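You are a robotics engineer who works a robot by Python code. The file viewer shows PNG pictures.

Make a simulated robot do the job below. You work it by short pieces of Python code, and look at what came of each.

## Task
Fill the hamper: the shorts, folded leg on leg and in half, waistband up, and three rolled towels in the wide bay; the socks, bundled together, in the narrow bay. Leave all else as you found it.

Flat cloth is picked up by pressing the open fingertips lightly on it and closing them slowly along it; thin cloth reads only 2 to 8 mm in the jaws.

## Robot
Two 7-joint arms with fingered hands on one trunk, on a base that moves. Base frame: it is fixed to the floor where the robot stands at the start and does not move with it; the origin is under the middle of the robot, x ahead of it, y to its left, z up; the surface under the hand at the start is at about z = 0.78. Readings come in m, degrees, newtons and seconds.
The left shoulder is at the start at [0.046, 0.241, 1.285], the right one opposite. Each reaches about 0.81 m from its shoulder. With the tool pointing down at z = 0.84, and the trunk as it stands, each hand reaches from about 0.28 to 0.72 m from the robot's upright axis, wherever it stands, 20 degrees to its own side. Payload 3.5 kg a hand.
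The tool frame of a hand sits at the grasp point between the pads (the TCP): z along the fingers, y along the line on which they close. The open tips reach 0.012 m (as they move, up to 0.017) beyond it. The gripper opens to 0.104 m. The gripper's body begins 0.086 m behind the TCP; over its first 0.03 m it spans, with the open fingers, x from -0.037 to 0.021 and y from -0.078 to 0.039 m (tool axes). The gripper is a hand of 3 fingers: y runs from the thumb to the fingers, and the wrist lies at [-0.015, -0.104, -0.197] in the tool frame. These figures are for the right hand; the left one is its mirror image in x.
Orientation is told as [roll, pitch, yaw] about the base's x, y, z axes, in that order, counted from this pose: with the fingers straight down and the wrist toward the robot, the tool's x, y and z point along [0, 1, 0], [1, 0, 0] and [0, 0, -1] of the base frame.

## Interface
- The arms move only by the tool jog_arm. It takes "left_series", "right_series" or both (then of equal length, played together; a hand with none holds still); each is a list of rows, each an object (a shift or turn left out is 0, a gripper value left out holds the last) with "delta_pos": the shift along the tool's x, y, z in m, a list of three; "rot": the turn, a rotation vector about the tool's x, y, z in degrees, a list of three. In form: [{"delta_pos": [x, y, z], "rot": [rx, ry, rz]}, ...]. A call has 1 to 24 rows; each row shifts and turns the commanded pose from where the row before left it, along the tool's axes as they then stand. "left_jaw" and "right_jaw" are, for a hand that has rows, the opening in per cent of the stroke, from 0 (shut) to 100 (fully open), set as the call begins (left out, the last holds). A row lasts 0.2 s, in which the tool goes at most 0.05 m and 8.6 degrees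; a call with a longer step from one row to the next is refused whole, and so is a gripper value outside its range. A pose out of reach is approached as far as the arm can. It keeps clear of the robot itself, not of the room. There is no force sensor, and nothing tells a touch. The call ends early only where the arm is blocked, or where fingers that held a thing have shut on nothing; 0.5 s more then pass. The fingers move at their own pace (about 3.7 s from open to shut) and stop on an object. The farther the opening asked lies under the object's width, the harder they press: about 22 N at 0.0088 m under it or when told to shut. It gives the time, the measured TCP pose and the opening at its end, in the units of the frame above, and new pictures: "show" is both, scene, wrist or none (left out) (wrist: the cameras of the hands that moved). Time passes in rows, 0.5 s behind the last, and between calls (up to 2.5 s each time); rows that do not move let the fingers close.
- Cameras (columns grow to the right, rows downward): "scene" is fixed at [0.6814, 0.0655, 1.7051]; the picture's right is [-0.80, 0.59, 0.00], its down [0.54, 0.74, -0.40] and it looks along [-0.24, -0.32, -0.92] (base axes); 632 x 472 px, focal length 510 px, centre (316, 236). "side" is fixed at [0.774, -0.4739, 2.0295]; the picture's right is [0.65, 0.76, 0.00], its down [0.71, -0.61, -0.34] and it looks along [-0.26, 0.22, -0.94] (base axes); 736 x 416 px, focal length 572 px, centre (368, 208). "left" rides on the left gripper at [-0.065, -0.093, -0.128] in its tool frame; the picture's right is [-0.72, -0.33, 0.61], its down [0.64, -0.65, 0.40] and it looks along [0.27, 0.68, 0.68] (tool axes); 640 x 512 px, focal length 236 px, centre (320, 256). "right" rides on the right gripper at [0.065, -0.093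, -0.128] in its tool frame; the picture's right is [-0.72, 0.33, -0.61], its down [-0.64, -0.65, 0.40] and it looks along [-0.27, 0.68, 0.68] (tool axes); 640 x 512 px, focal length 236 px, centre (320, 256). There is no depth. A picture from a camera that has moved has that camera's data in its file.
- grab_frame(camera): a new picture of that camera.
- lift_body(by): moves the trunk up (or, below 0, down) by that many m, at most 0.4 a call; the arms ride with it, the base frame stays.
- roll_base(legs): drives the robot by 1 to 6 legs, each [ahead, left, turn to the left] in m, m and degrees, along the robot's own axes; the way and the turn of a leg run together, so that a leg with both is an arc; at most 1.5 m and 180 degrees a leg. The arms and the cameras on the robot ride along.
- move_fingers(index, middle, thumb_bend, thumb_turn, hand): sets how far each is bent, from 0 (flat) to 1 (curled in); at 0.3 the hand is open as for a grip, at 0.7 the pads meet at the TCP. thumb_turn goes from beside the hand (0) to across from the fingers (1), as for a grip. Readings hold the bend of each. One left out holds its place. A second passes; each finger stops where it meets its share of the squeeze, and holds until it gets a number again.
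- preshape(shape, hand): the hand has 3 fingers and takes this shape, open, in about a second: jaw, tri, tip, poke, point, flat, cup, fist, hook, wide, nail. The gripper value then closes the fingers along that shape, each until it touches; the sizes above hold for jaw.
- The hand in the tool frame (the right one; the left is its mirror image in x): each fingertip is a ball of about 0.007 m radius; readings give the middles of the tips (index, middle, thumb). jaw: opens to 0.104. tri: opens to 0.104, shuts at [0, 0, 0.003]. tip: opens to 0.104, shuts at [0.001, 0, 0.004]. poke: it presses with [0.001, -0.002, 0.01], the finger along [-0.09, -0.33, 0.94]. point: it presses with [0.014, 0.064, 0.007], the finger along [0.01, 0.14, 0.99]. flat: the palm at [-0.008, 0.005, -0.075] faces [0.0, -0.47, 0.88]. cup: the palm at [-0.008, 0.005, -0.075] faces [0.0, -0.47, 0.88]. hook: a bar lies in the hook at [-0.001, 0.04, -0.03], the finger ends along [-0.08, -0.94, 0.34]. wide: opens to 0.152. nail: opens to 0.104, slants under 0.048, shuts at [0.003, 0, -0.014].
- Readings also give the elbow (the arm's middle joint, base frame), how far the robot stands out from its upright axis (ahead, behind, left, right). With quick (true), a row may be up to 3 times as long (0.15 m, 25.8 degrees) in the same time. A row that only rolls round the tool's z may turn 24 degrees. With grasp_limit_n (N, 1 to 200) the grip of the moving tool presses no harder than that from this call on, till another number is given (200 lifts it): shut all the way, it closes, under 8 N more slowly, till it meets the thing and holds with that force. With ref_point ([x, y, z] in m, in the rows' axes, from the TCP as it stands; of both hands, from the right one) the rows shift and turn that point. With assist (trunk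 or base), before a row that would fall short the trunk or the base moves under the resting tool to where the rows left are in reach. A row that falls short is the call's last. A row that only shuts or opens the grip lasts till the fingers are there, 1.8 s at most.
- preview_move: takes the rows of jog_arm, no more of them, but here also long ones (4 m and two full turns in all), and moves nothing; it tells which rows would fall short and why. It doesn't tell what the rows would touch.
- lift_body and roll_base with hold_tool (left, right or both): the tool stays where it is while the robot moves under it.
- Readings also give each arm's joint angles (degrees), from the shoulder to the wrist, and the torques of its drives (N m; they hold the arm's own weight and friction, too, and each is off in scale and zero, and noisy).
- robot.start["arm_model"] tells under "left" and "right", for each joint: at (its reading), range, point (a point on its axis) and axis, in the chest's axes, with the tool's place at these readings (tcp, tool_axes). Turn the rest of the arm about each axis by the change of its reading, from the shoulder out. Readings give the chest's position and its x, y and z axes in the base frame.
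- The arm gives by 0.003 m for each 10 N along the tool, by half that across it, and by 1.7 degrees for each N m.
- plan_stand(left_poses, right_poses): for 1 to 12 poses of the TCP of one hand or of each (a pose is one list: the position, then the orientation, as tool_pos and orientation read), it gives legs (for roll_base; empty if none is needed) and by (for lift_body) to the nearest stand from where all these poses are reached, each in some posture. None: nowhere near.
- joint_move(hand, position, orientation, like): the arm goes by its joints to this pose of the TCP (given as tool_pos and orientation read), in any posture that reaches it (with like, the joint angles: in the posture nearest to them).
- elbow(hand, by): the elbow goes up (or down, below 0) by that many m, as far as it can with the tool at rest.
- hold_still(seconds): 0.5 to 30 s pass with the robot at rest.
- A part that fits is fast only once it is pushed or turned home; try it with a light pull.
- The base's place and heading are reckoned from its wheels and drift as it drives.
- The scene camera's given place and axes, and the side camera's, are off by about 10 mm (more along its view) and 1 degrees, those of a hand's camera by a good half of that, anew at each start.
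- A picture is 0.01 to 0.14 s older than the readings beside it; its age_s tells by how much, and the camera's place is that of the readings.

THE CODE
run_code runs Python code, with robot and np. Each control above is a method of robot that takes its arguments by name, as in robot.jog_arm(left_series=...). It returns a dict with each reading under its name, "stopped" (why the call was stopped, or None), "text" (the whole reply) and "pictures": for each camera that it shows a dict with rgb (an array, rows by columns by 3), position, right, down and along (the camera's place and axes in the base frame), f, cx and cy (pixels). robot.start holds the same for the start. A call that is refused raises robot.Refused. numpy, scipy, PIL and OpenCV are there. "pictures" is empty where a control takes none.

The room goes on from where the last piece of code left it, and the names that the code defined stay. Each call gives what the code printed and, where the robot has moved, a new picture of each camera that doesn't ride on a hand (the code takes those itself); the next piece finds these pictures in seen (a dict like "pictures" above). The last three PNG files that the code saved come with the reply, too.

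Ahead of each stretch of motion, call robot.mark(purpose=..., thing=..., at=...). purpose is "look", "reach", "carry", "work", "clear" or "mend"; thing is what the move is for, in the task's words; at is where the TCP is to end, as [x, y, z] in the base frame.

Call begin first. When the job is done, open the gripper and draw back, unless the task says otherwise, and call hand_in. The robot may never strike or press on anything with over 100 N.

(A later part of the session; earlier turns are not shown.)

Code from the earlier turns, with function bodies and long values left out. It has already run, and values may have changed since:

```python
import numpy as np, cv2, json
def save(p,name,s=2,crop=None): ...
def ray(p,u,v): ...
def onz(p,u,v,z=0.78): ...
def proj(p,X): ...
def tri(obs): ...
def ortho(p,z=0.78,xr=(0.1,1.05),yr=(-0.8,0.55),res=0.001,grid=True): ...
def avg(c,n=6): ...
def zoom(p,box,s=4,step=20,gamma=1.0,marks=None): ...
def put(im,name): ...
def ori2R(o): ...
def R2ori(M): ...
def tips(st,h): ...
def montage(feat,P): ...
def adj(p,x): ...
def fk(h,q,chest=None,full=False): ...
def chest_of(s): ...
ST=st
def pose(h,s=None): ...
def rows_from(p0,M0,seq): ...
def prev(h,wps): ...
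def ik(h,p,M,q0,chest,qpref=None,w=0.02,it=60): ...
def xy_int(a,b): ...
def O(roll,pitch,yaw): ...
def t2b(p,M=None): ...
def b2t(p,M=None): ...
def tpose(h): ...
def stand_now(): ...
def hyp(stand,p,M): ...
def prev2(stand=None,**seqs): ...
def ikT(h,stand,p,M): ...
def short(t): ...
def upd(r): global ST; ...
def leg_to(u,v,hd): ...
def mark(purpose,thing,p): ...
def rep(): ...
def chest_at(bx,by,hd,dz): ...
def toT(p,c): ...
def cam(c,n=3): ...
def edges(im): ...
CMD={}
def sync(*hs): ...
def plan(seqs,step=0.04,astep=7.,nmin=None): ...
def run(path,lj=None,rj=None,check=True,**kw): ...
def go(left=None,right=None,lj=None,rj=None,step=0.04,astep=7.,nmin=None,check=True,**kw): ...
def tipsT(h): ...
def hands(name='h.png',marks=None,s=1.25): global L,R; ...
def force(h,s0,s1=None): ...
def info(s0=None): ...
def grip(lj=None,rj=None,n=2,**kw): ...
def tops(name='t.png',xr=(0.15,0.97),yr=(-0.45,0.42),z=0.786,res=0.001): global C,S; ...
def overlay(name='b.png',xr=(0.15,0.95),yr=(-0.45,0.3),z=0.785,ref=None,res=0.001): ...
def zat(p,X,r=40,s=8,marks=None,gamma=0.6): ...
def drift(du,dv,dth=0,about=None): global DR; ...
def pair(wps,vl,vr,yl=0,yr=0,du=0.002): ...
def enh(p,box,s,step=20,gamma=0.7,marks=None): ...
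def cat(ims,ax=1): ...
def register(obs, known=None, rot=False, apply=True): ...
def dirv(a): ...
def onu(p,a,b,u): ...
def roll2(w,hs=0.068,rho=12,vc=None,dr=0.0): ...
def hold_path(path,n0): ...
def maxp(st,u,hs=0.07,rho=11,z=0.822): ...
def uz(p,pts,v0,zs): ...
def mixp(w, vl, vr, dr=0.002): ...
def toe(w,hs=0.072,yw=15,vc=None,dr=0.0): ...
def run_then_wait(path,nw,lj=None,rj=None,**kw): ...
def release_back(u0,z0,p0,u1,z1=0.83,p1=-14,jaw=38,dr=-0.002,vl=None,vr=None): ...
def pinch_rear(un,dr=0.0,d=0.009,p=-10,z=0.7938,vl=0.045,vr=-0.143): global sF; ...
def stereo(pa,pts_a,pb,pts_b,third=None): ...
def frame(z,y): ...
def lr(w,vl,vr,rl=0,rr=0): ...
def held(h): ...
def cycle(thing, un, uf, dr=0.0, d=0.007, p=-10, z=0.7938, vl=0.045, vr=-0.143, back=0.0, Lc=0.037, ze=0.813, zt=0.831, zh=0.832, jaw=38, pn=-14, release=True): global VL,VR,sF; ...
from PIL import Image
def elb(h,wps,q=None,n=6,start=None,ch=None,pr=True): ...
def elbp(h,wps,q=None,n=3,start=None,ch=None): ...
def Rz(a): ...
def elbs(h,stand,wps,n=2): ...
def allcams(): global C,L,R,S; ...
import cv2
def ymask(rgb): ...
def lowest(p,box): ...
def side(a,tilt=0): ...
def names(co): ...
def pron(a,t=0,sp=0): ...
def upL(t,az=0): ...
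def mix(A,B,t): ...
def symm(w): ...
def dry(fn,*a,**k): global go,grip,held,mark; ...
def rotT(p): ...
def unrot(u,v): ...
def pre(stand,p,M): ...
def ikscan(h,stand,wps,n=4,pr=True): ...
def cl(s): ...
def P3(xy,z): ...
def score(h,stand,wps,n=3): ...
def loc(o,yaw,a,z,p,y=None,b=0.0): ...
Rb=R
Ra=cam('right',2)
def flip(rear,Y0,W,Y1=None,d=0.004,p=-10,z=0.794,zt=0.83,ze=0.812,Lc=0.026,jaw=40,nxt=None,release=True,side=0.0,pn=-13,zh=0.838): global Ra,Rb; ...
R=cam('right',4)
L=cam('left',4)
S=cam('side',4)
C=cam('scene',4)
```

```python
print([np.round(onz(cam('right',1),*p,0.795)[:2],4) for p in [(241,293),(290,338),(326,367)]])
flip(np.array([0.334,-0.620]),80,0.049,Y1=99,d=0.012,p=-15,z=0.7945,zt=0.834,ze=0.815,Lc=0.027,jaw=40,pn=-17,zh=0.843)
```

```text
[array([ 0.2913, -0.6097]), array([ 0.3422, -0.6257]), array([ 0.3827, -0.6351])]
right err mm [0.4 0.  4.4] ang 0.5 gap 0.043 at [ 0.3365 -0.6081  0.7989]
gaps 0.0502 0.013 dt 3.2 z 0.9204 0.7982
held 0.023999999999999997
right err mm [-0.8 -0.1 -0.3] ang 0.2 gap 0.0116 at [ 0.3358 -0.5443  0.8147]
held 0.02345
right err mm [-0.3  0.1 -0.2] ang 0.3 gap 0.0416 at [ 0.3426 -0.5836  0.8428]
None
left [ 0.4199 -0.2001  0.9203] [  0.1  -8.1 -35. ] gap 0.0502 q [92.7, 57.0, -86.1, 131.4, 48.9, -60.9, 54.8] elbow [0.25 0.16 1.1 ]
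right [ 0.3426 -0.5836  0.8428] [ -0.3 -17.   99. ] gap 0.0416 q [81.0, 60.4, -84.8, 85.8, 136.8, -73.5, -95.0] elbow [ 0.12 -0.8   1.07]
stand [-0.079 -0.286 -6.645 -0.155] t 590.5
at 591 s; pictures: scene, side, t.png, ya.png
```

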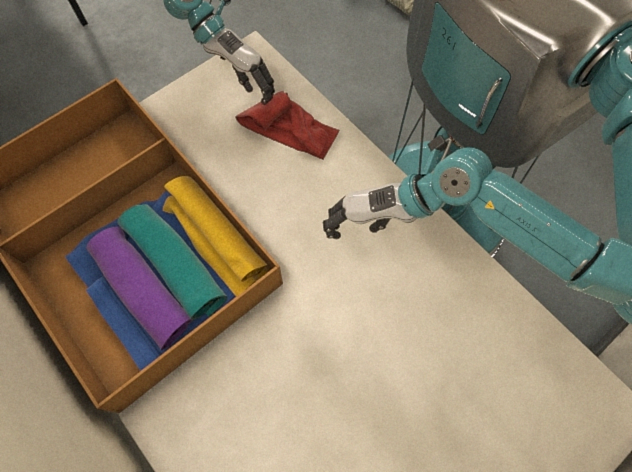

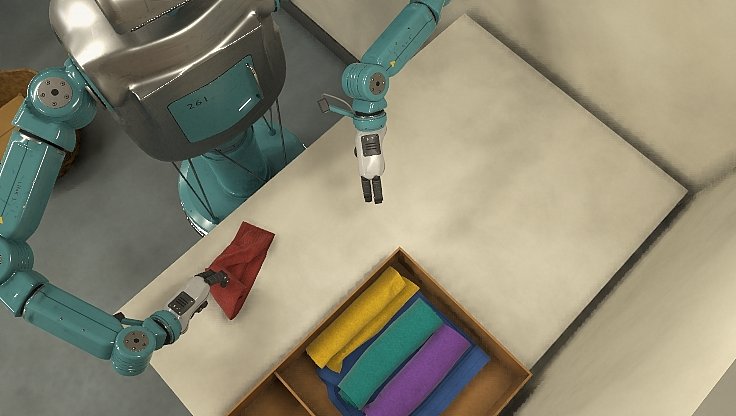

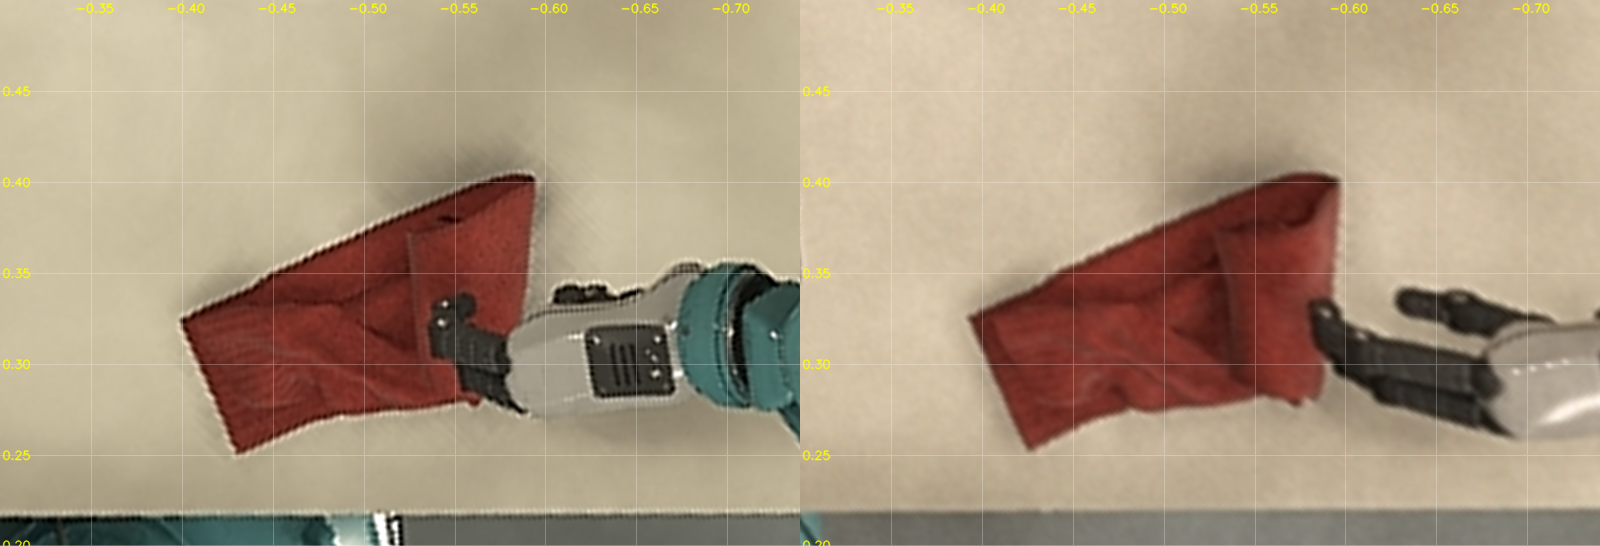

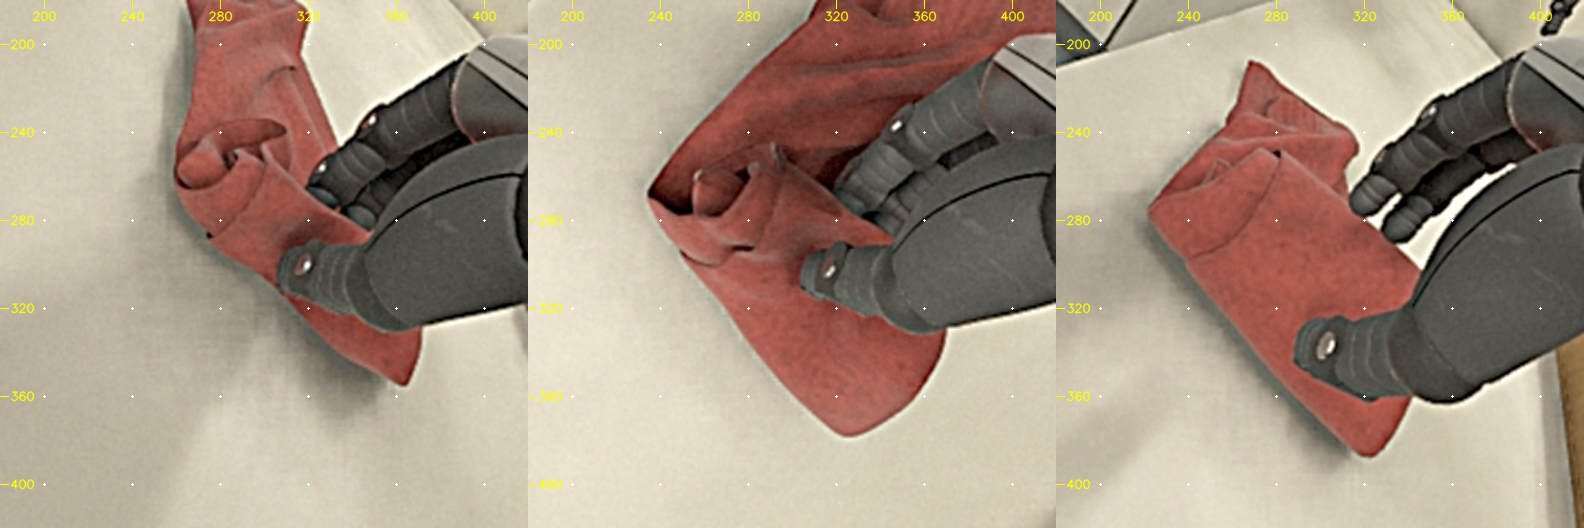

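```python
print([np.round(onz(cam('right',1),*p,0.797)[:2],4) for p in [(222,277),(270,332),(322,388)]])
flip(np.array([0.337,-0.588]),92,0.058,Y1=117,d=0.012,p=-18,z=0.7955,zt=0.839,ze=0.817,Lc=0.03,jaw=42,pn=-19,zh=0.848,side=0.004)
```

```text
[array([ 0.2827, -0.5878]), array([ 0.3388, -0.5947]), array([ 0.3998, -0.5997])]
right err mm [-0.  -0.2  5.3] ang 0.3 gap 0.0437 at [ 0.3366 -0.5762  0.8008]
gaps 0.0502 0.0104 dt 3.1 z 0.9205 0.7993
held 0.02355
right err mm [-0.4  0.7  0. ] ang 0.1 gap 0.0088 at [ 0.3132 -0.5027  0.817 ]
held 0.021500000000000002
right err mm [-0.4  0.3 -0.1] ang 0.4 gap 0.0448 at [ 0.3314 -0.5388  0.8479]
None
left [ 0.4199 -0.2003  0.9204] [  0.2  -8.1 -35. ] gap 0.0502 q [92.8, 57.0, -86.0, 131.5, 48.9, -60.9, 54.8] elbow [0.25 0.16 1.1 ]
right [ 0.3314 -0.5388  0.8479] [ -0.2 -19.4 117.1] gap 0.0448 q [83.8, 50.1, -87.3, 81.6, 137.2, -84.1, -101.1] elbow [ 0.16 -0.77  1.06]
stand [-0.079 -0.286 -6.645 -0.156] t 601.3
at 601 s; pictures: scene, side, t.png, ya.png
```

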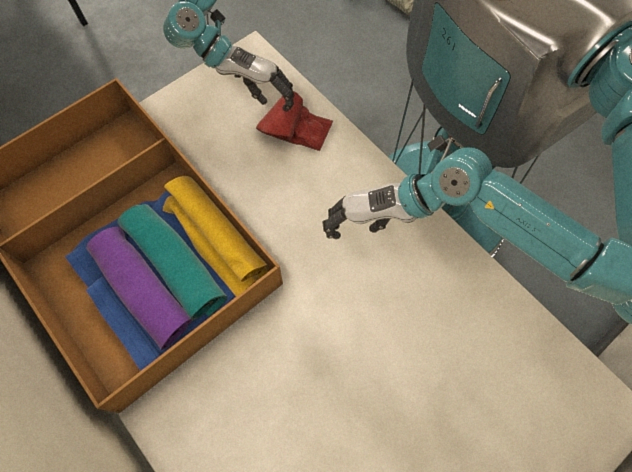

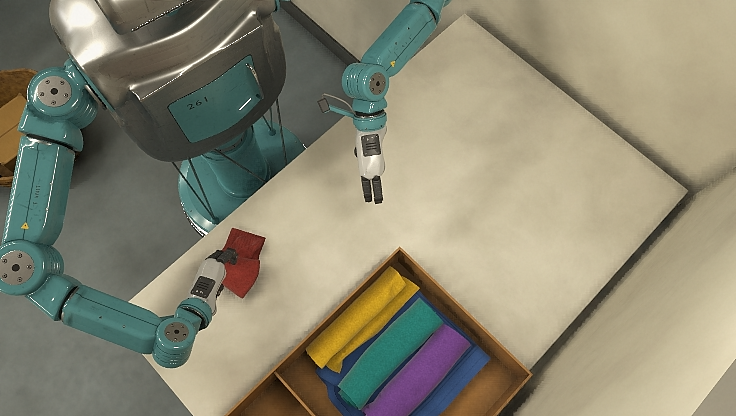

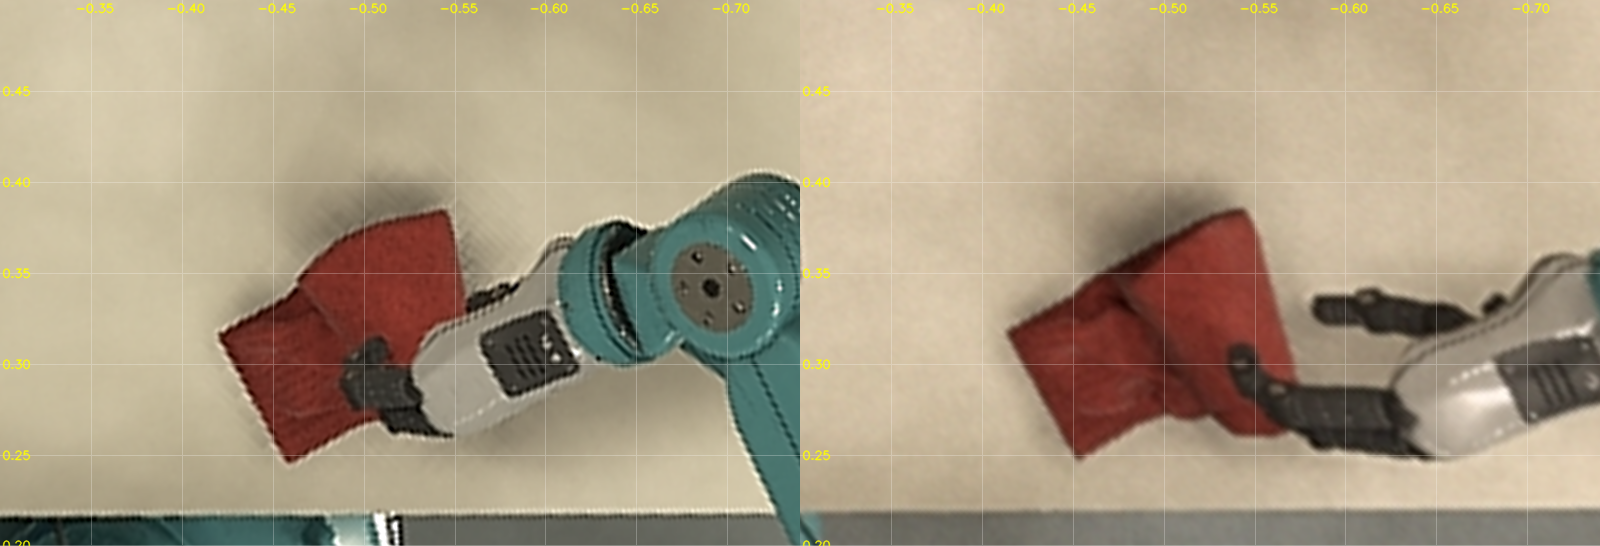

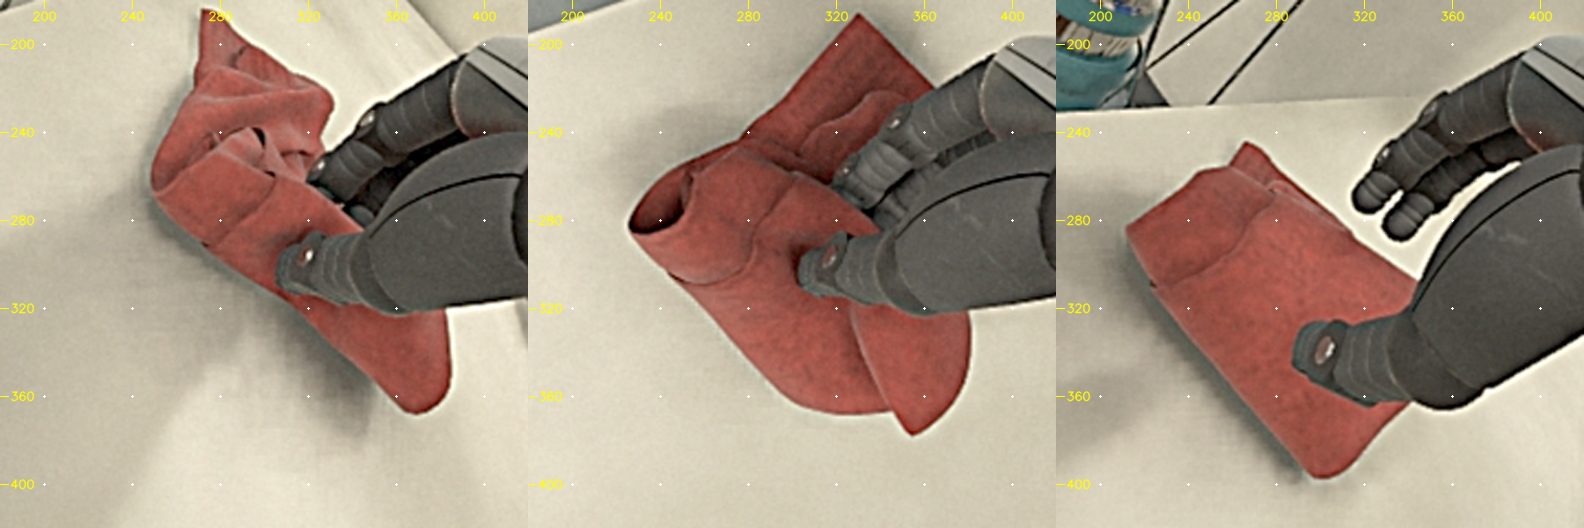

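```python
print([np.round(onz(cam('right',1),*p,0.798)[:2],4) for p in [(212,285),(255,345),(298,397)]])
ikscan('right',stand_now()[:3],[loc((0.326,-0.558),106,0.012,0.796,-19),loc((0.322,-0.546),114,0.08,0.818,46,y=122),loc((0.322,-0.546),114,0.05,0.85,-2,y=120)])
flip(np.array([0.327,-0.559]),106,0.066,Y1=122,d=0.012,p=-19,z=0.7965,zt=0.843,ze=0.819,Lc=0.029,jaw=44,release=False)
```

```text
[array([ 0.2771, -0.568 ]), array([ 0.3317, -0.5645]), array([ 0.3798, -0.5573])]
[ 0.323 -0.546  0.796] err 0.0000 q [  77   55  -88   85  137  -72 -101] elb [ 0.13 -0.79  1.05] wr [ 0.38 -0.7   0.95]
[ 0.289 -0.473  0.818] err 0.0000 q [ 103   25 -112  123   75  -79  -27] elb [ 0.25 -0.67  1.12] wr [ 0.27 -0.41  1.03]
[ 0.302 -0.5    0.85 ] err 0.0002 q [ 95  51 -97 105 122 -70 -83] elb [ 0.17 -0.77  1.1 ] wr [ 0.37 -0.59  1.04]
right err mm [ 0.4 -0.4  4.8] ang 0.3 gap 0.047 at [ 0.3241 -0.5479  0.8013]
gaps 0.0502 0.017 dt 3.4 z 0.9205 0.8002
held 0.025949999999999997
right err mm [-0.8  0.   0.2] ang 0.1 gap 0.0154 at [ 0.2891 -0.4716  0.8192]
held 0.0243
None
left [ 0.4199 -0.2006  0.9204] [  0.2  -8.1 -35.1] gap 0.0502 q [92.8, 57.0, -86.0, 131.5, 48.9, -60.9, 54.8] elbow [0.25 0.16 1.1 ]
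right [ 0.2891 -0.4716  0.8192] [1.000e-01 4.600e+01 1.222e+02] gap 0.0154 q [101.0, 25.2, -109.7, 123.3, 74.2, -81.7, -27.8] elbow [ 0.25 -0.67  1.12]
stand [-0.079 -0.286 -6.645 -0.156] t 609.2
at 611 s; pictures: scene, side, t.png, ya.png
```

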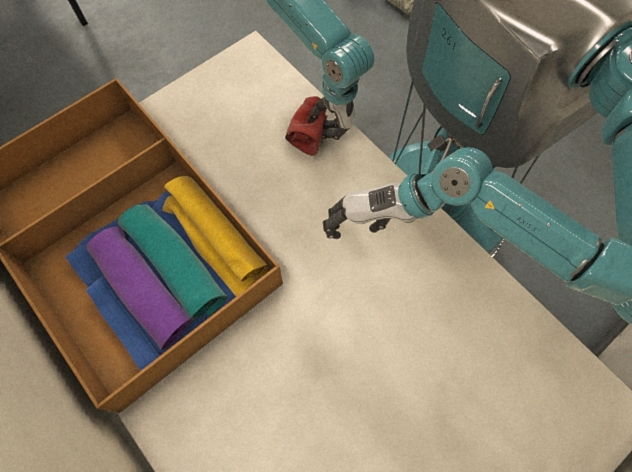

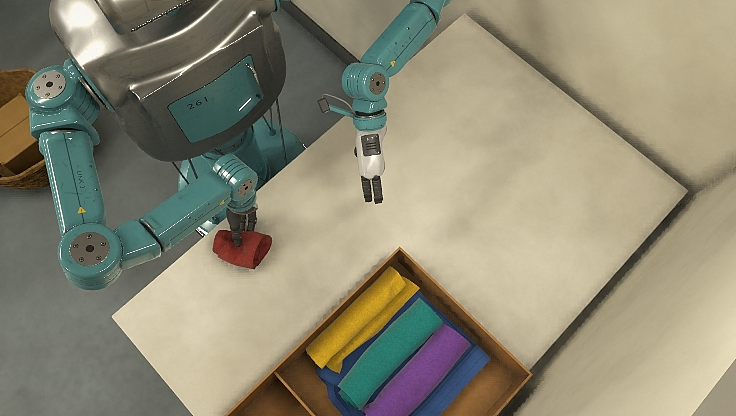

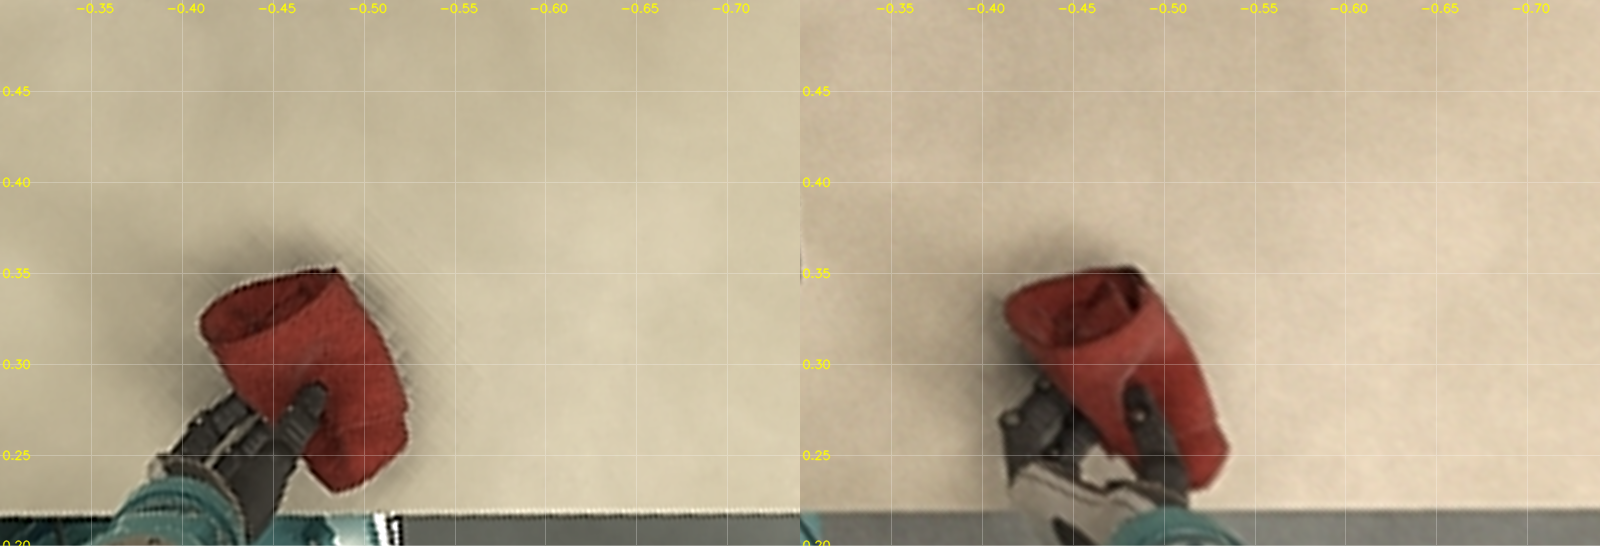

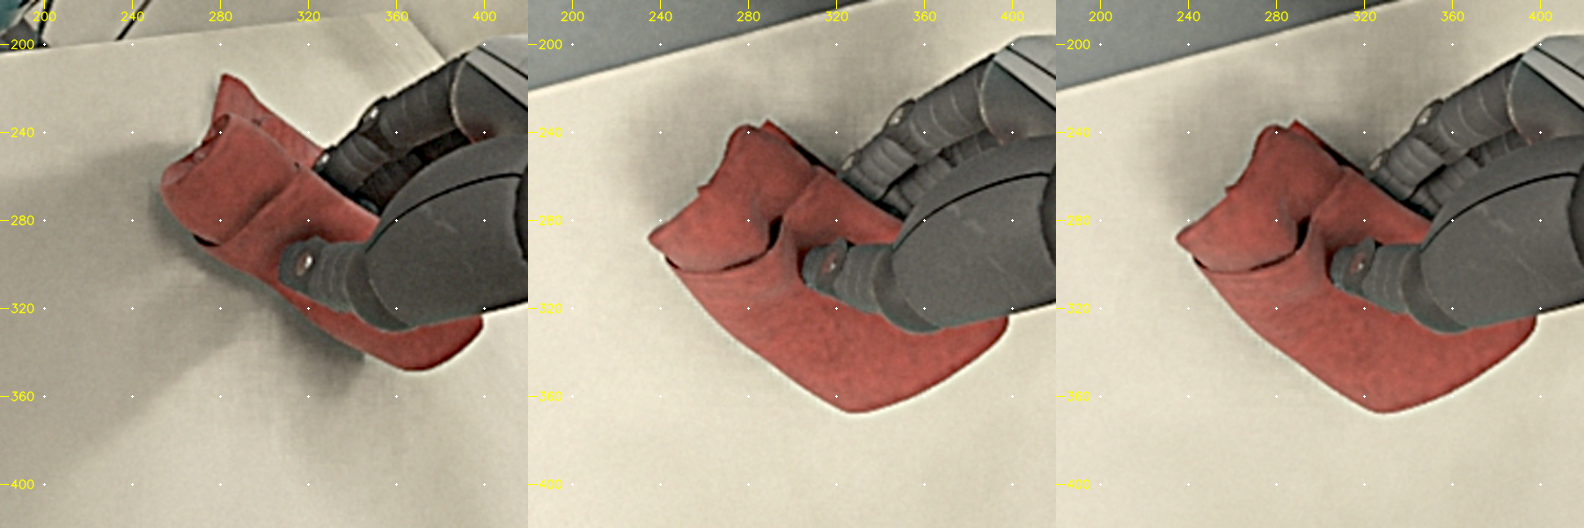

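```python
e=CMD['right'][0][:2].copy(); Y1=122
mark('clear','socks',loc(e,Y1,0.0,0.86,10)[0])
go(right=[loc(e,Y1,0.003,0.828,43),loc(e,Y1,0.012,0.845,32)],rj=50,step=[0.003,0.008],astep=8)
mark('reach','socks',loc(e,Y1,0.0,0.855,-2)[0])
go(right=[loc(e,Y1,0.008,0.862,14),loc(e,Y1,0.0,0.856,-2,y=119)],rj=84,step=0.02,astep=7)
print(ST['stopped']); rep()
tops('t.png',(0.2,0.42),(-0.6,-0.36),0.80,0.0003)
R=cam('right',3); L=cam('left',3)
Image.fromarray(cat([enh(R,(180,200,420,440),3.4,step=20,gamma=0.7),enh(L,(520,0,640,240),3.4,step=20,gamma=0.7)])).save('ya.png')
```

```text
right err mm [-0.2  0.6 -0.1] ang 0.3 gap 0.0523 at [ 0.2834 -0.4609  0.8449]
right err mm [-0.4 -0.2 -0.1] ang 0.2 gap 0.0874 at [ 0.2895 -0.4719  0.8559]
None
left [ 0.42   -0.2002  0.9203] [  0.2  -8.1 -35. ] gap 0.0502 q [92.8, 57.1, -86.0, 131.5, 48.9, -60.9, 54.8] elbow [0.25 0.16 1.1 ]
right [ 0.2895 -0.4719  0.8559] [ -0.2  -2.  119. ] gap 0.0874 q [91.0, 49.5, -91.6, 109.4, 117.9, -69.0, -74.2] elbow [ 0.17 -0.77  1.09]
stand [-0.079 -0.286 -6.645 -0.156] t 615.2
at 615 s; pictures: scene, side, t.png, ya.png
```

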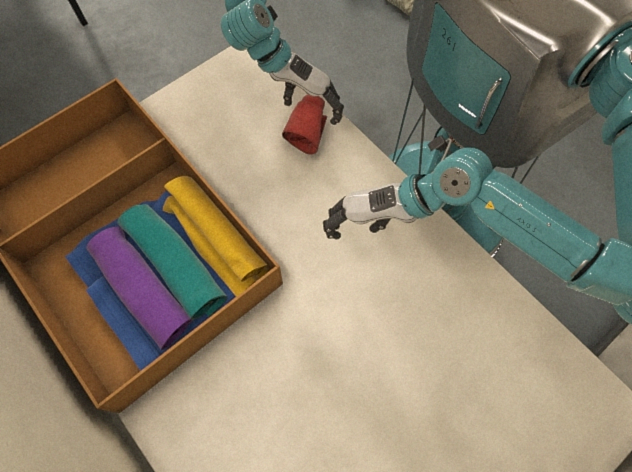

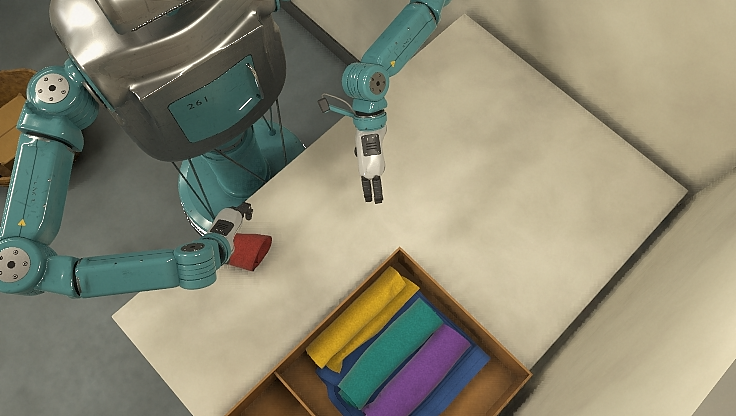

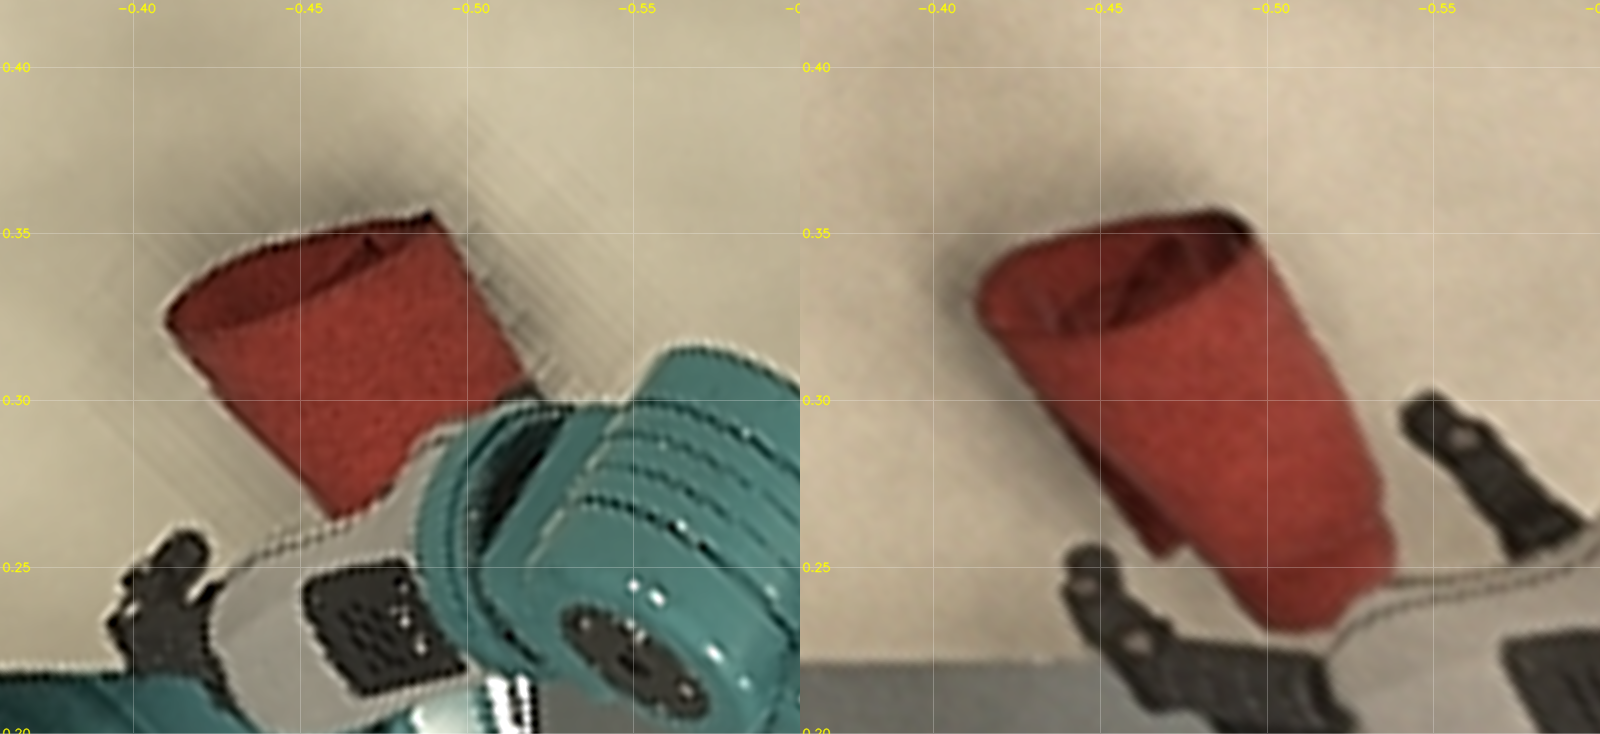

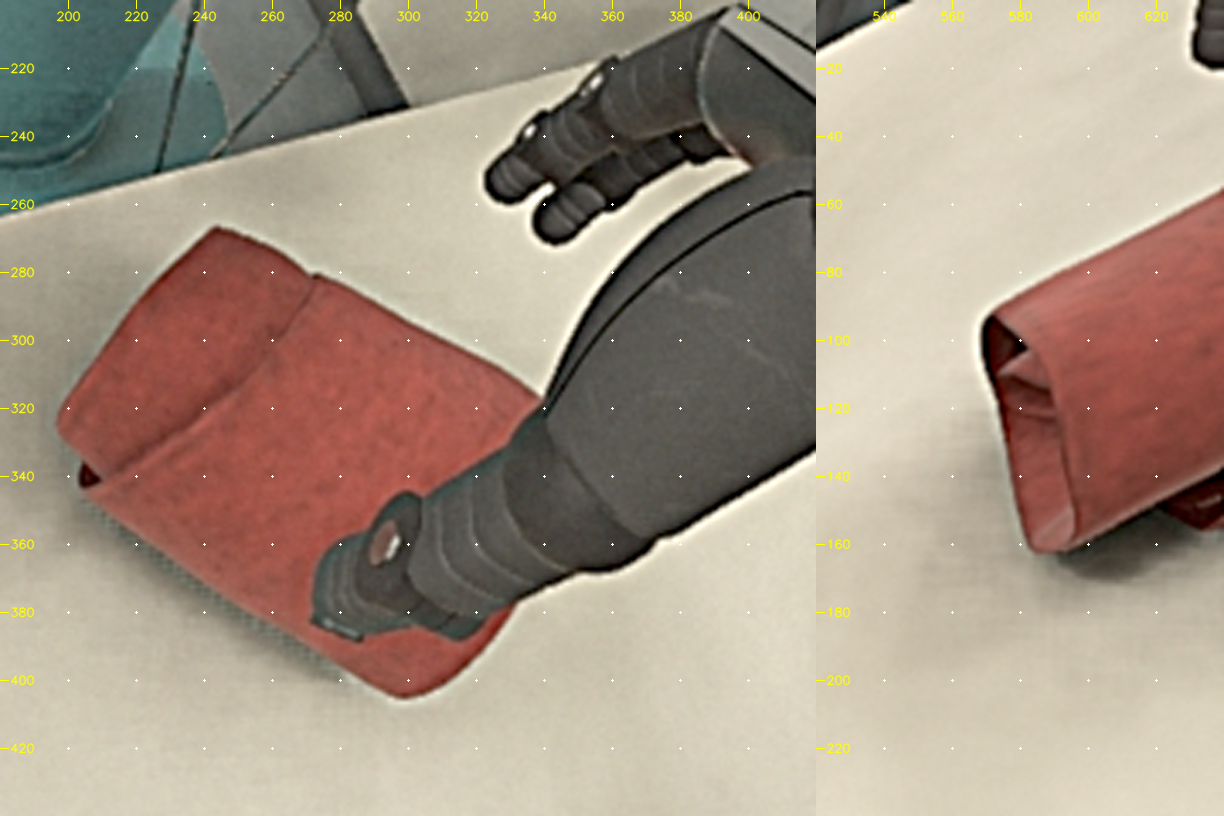

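```python
rep()
```

```text
left [ 0.42   -0.2002  0.9203] [  0.2  -8.1 -35. ] gap 0.0502 q [92.8, 57.1, -86.0, 131.5, 48.9, -60.9, 54.8] elbow [0.25 0.16 1.1 ]
right [ 0.2895 -0.4719  0.8559] [ -0.2  -2.  119. ] gap 0.0874 q [91.0, 49.5, -91.6, 109.4, 117.9, -69.0, -74.2] elbow [ 0.17 -0.77  1.09]
stand [-0.079 -0.286 -6.645 -0.156] t 615.2
at 615 s; pictures: none, as the robot has not moved
```

```python
allcams()
tops('t.png',(0.15,0.97),(-0.85,-0.1),0.80,0.001)
hands('h.png')
s=stand_now()
wps=[(np.array([0.292,-0.475,0.7945]),O(0,-1,121)),(np.array([0.30,-0.485,0.90]),O(0,-2,118)),(np.array([0.45,-0.58,0.97]),O(0,-8,70)),(np.array([0.63,-0.68,0.95]),O(0,-12,20)),(np.array([0.64,-0.68,0.805]),O(0,-12,10))]
ikscan('right',s,wps)
print(short(prev2(None,right=wps)))
```

```text
[ 0.292 -0.475  0.794] err 0.0000 q [ 85  47 -95 104 114 -66 -81] elb [ 0.18 -0.76  1.06] wr [ 0.36 -0.56  0.99]
[ 0.3   -0.485  0.9  ] err 0.0000 q [ 96  51 -89 108 123 -74 -73] elb [ 0.17 -0.77  1.11] wr [ 0.37 -0.58  1.09]
[ 0.45 -0.58  0.97] err 0.0000 q [101  55 -86  84 125 -65 -54] elb [ 0.15 -0.79  1.13] wr [ 0.42 -0.71  1.15]
[ 0.63 -0.68  0.95] err 0.0000 q [102  37 -92  45 112 -43 -28] elb [ 0.22 -0.72  1.13] wr [ 0.5  -0.74  1.12]
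[ 0.64  -0.68   0.805] err 0.0000 q [ 87  29 -94  34 111 -26 -24] elb [ 0.24 -0.69  1.05] wr [ 0.5  -0.72  0.98]
every row is in reach
at 615 s; pictures: scene, side, t.png, h.png
```

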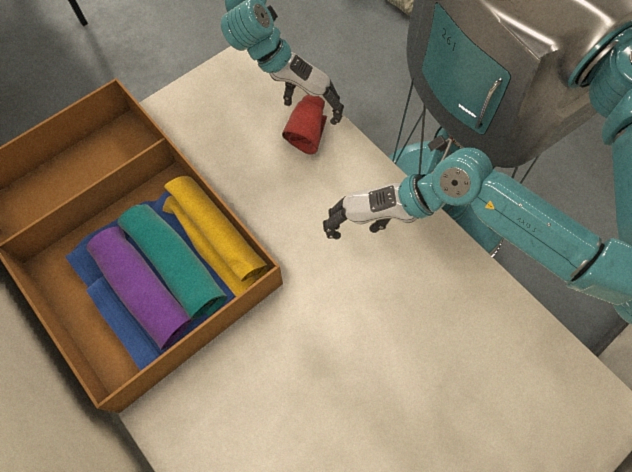

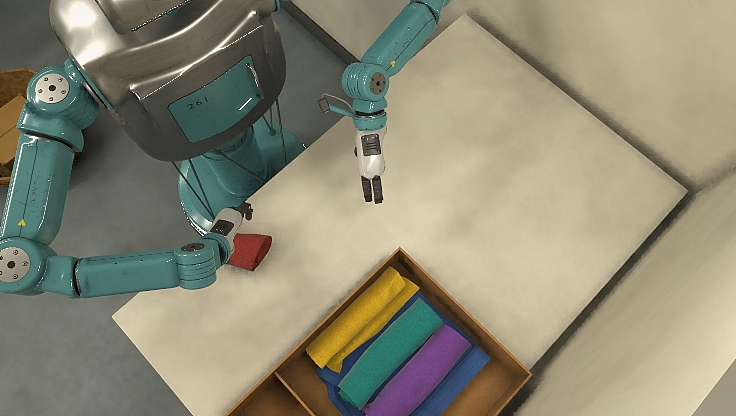

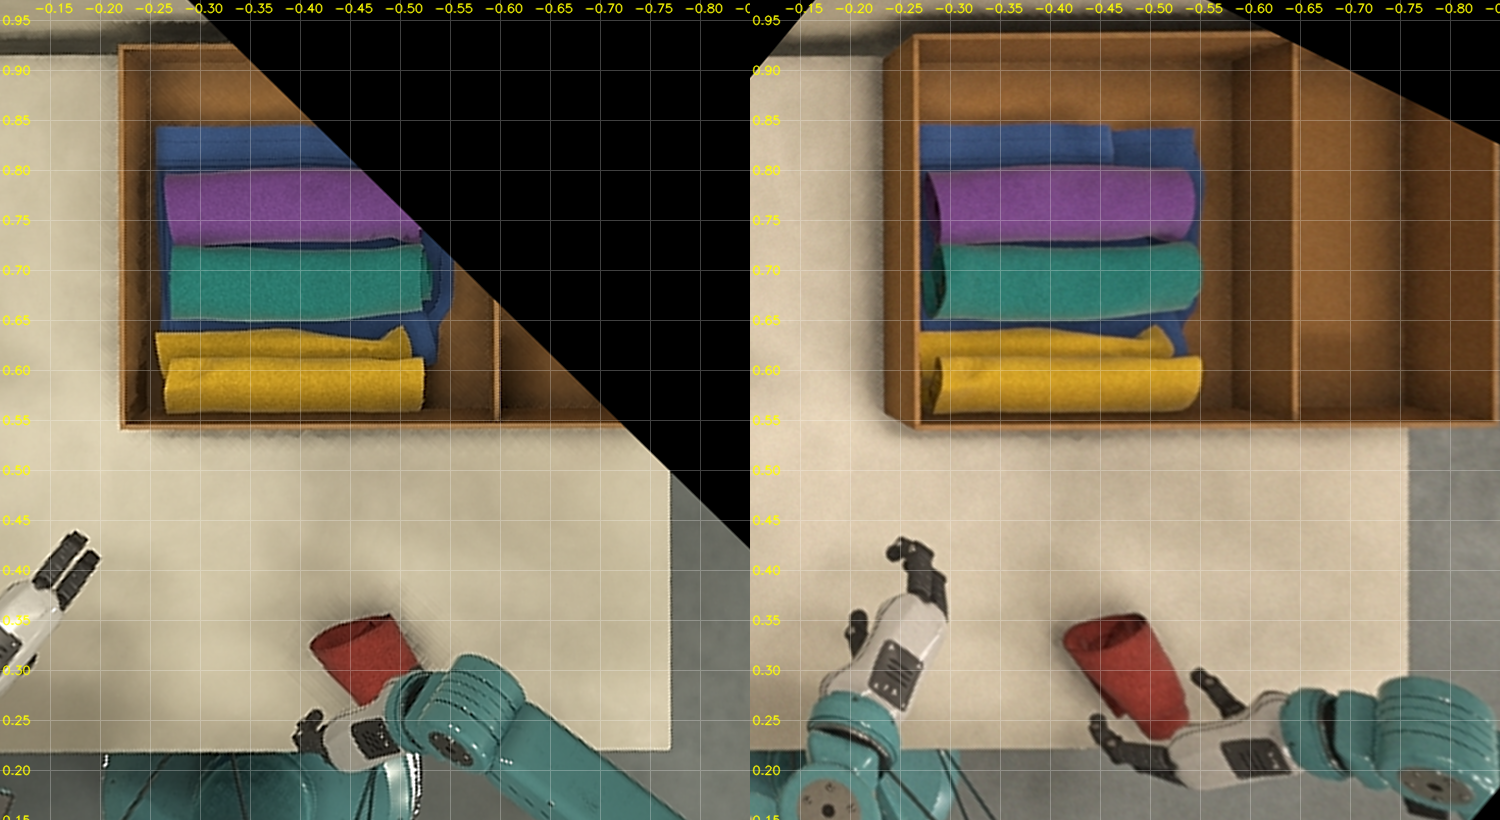

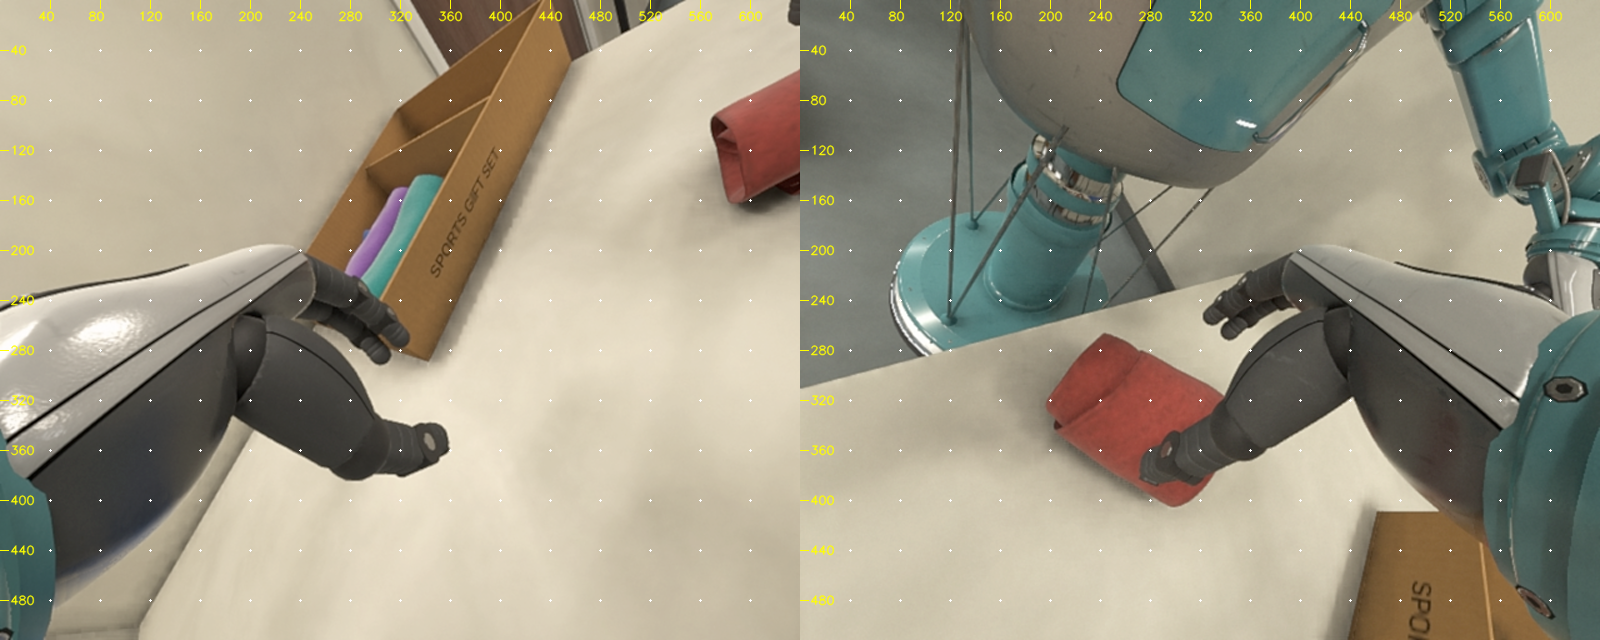

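```python
S,C=cam('side'),cam('scene')
print(np.round(tipsT('right'),4))
put(np.hstack([ortho(S,0.80,(0.2,0.4),(-0.58,-0.38),0.0003),ortho(C,0.80,(0.2,0.4),(-0.58,-0.38),0.0003)]),'t.png')
```

```text
[[ 0.2597 -0.4313  0.853 ]
 [ 0.2751 -0.4217  0.8532]
 [ 0.3153 -0.5176  0.8509]]
at 615 s; pictures: t.png
```

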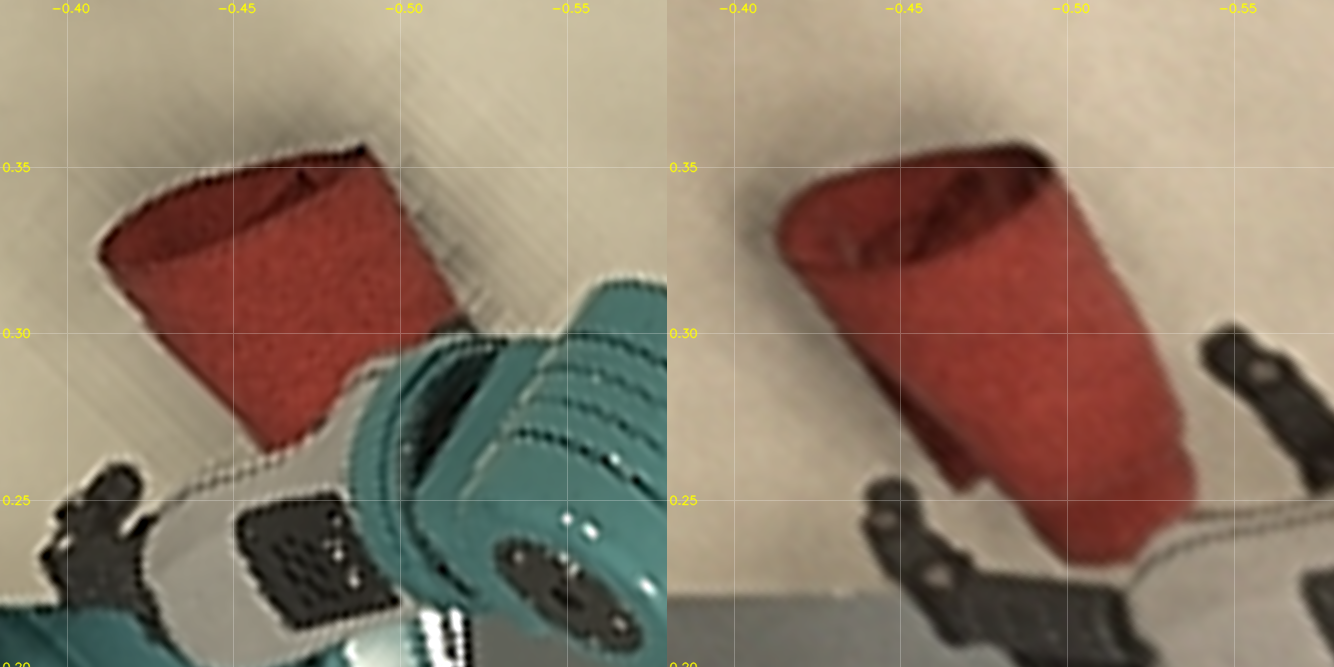

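```python
pg=np.array([0.2935,-0.477,0.7945])
mark('reach','socks',pg)
go(right=[(np.array([0.293,-0.4765,0.835]),O(0,-1.5,121)),(pg,O(0,-1,122))],rj=95,step=0.012)
print(np.round(tipsT('right'),4))
R=cam('right',1);C=cam('scene',1);S=cam('side',1)
a=zoom(R,(160,200,480,456),2.5,40,0.8)
b=cv2.resize(ortho(C,0.80,(0.2,0.4),(-0.58,-0.38),0.0003),(640,640))
put(np.hstack([a,b]),'t.png')
```

```text
right err mm [-1.   0.1 -0.6] ang 0.2 gap 0.0991 at [ 0.2925 -0.4769  0.7939]
[[ 0.2585 -0.4331  0.7908]
 [ 0.2724 -0.4229  0.7903]
 [ 0.3229 -0.5253  0.7908]]
at 617 s; pictures: scene, side, t.png
```

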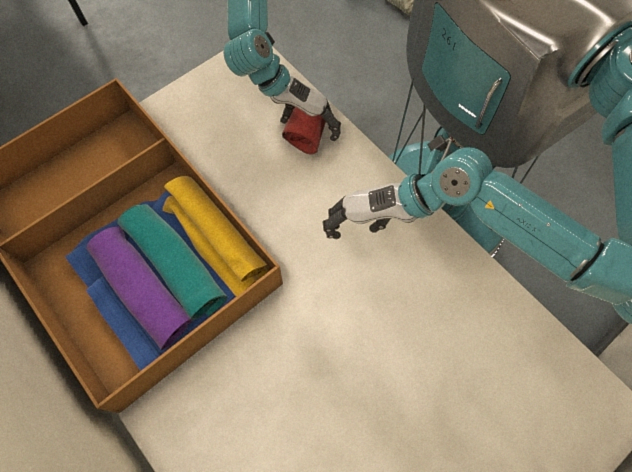

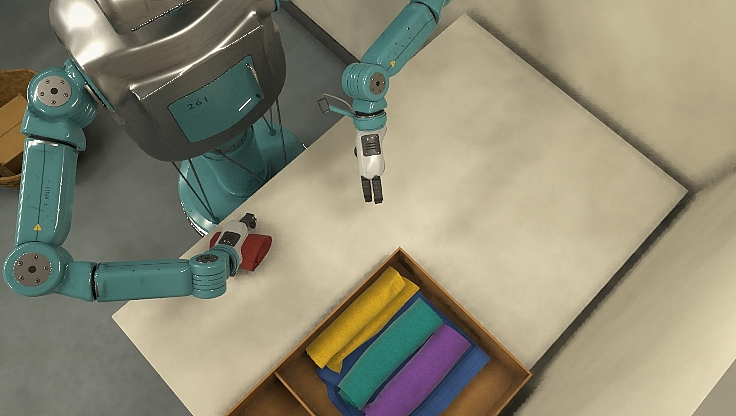

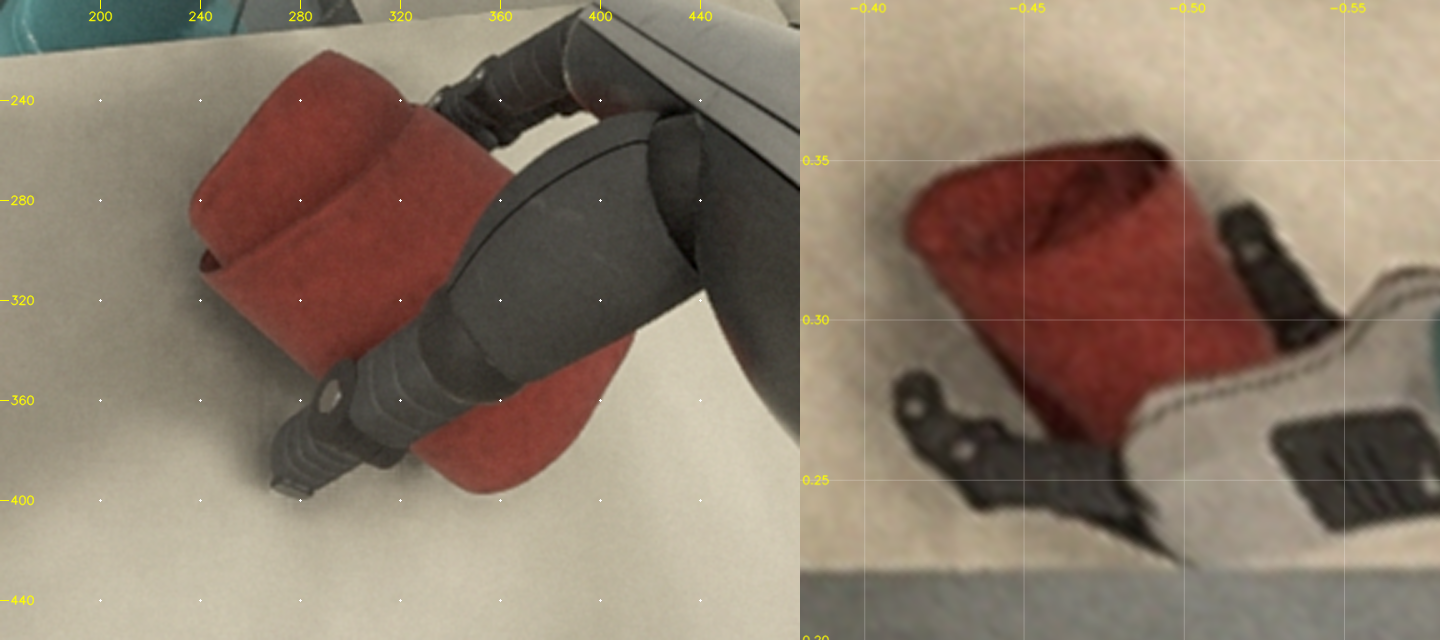

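```python
grip(rj=33,n=1)
print(np.round(tipsT('right'),4),held('right'))
def look(n='t.png',xr=(0.2,0.4),yr=(-0.58,-0.38),z=0.80):
    global R,C,S,L
    R=cam('right',2);C=cam('scene',2);S=cam('side',2);L=cam('left',2)
    a=zoom(R,(160,180,480,436),2.5,40,0.8)
    b=cv2.resize(ortho(C,z,xr,yr,0.0003),(640,640))
    c=cv2.resize(zoom(L,(512,40,640,200),4,40,0.8),(512,640))
    put(np.hstack([a,b,c]),n)
look()
```

```text
gaps 0.0502 0.0263 dt 2.0 z 0.9203 0.7945
[[ 0.2797 -0.4673  0.7927]
 [ 0.2917 -0.4551  0.7916]
 [ 0.2995 -0.4887  0.7934]] 0.030649999999999997
at 620 s; pictures: scene, side, t.png
```

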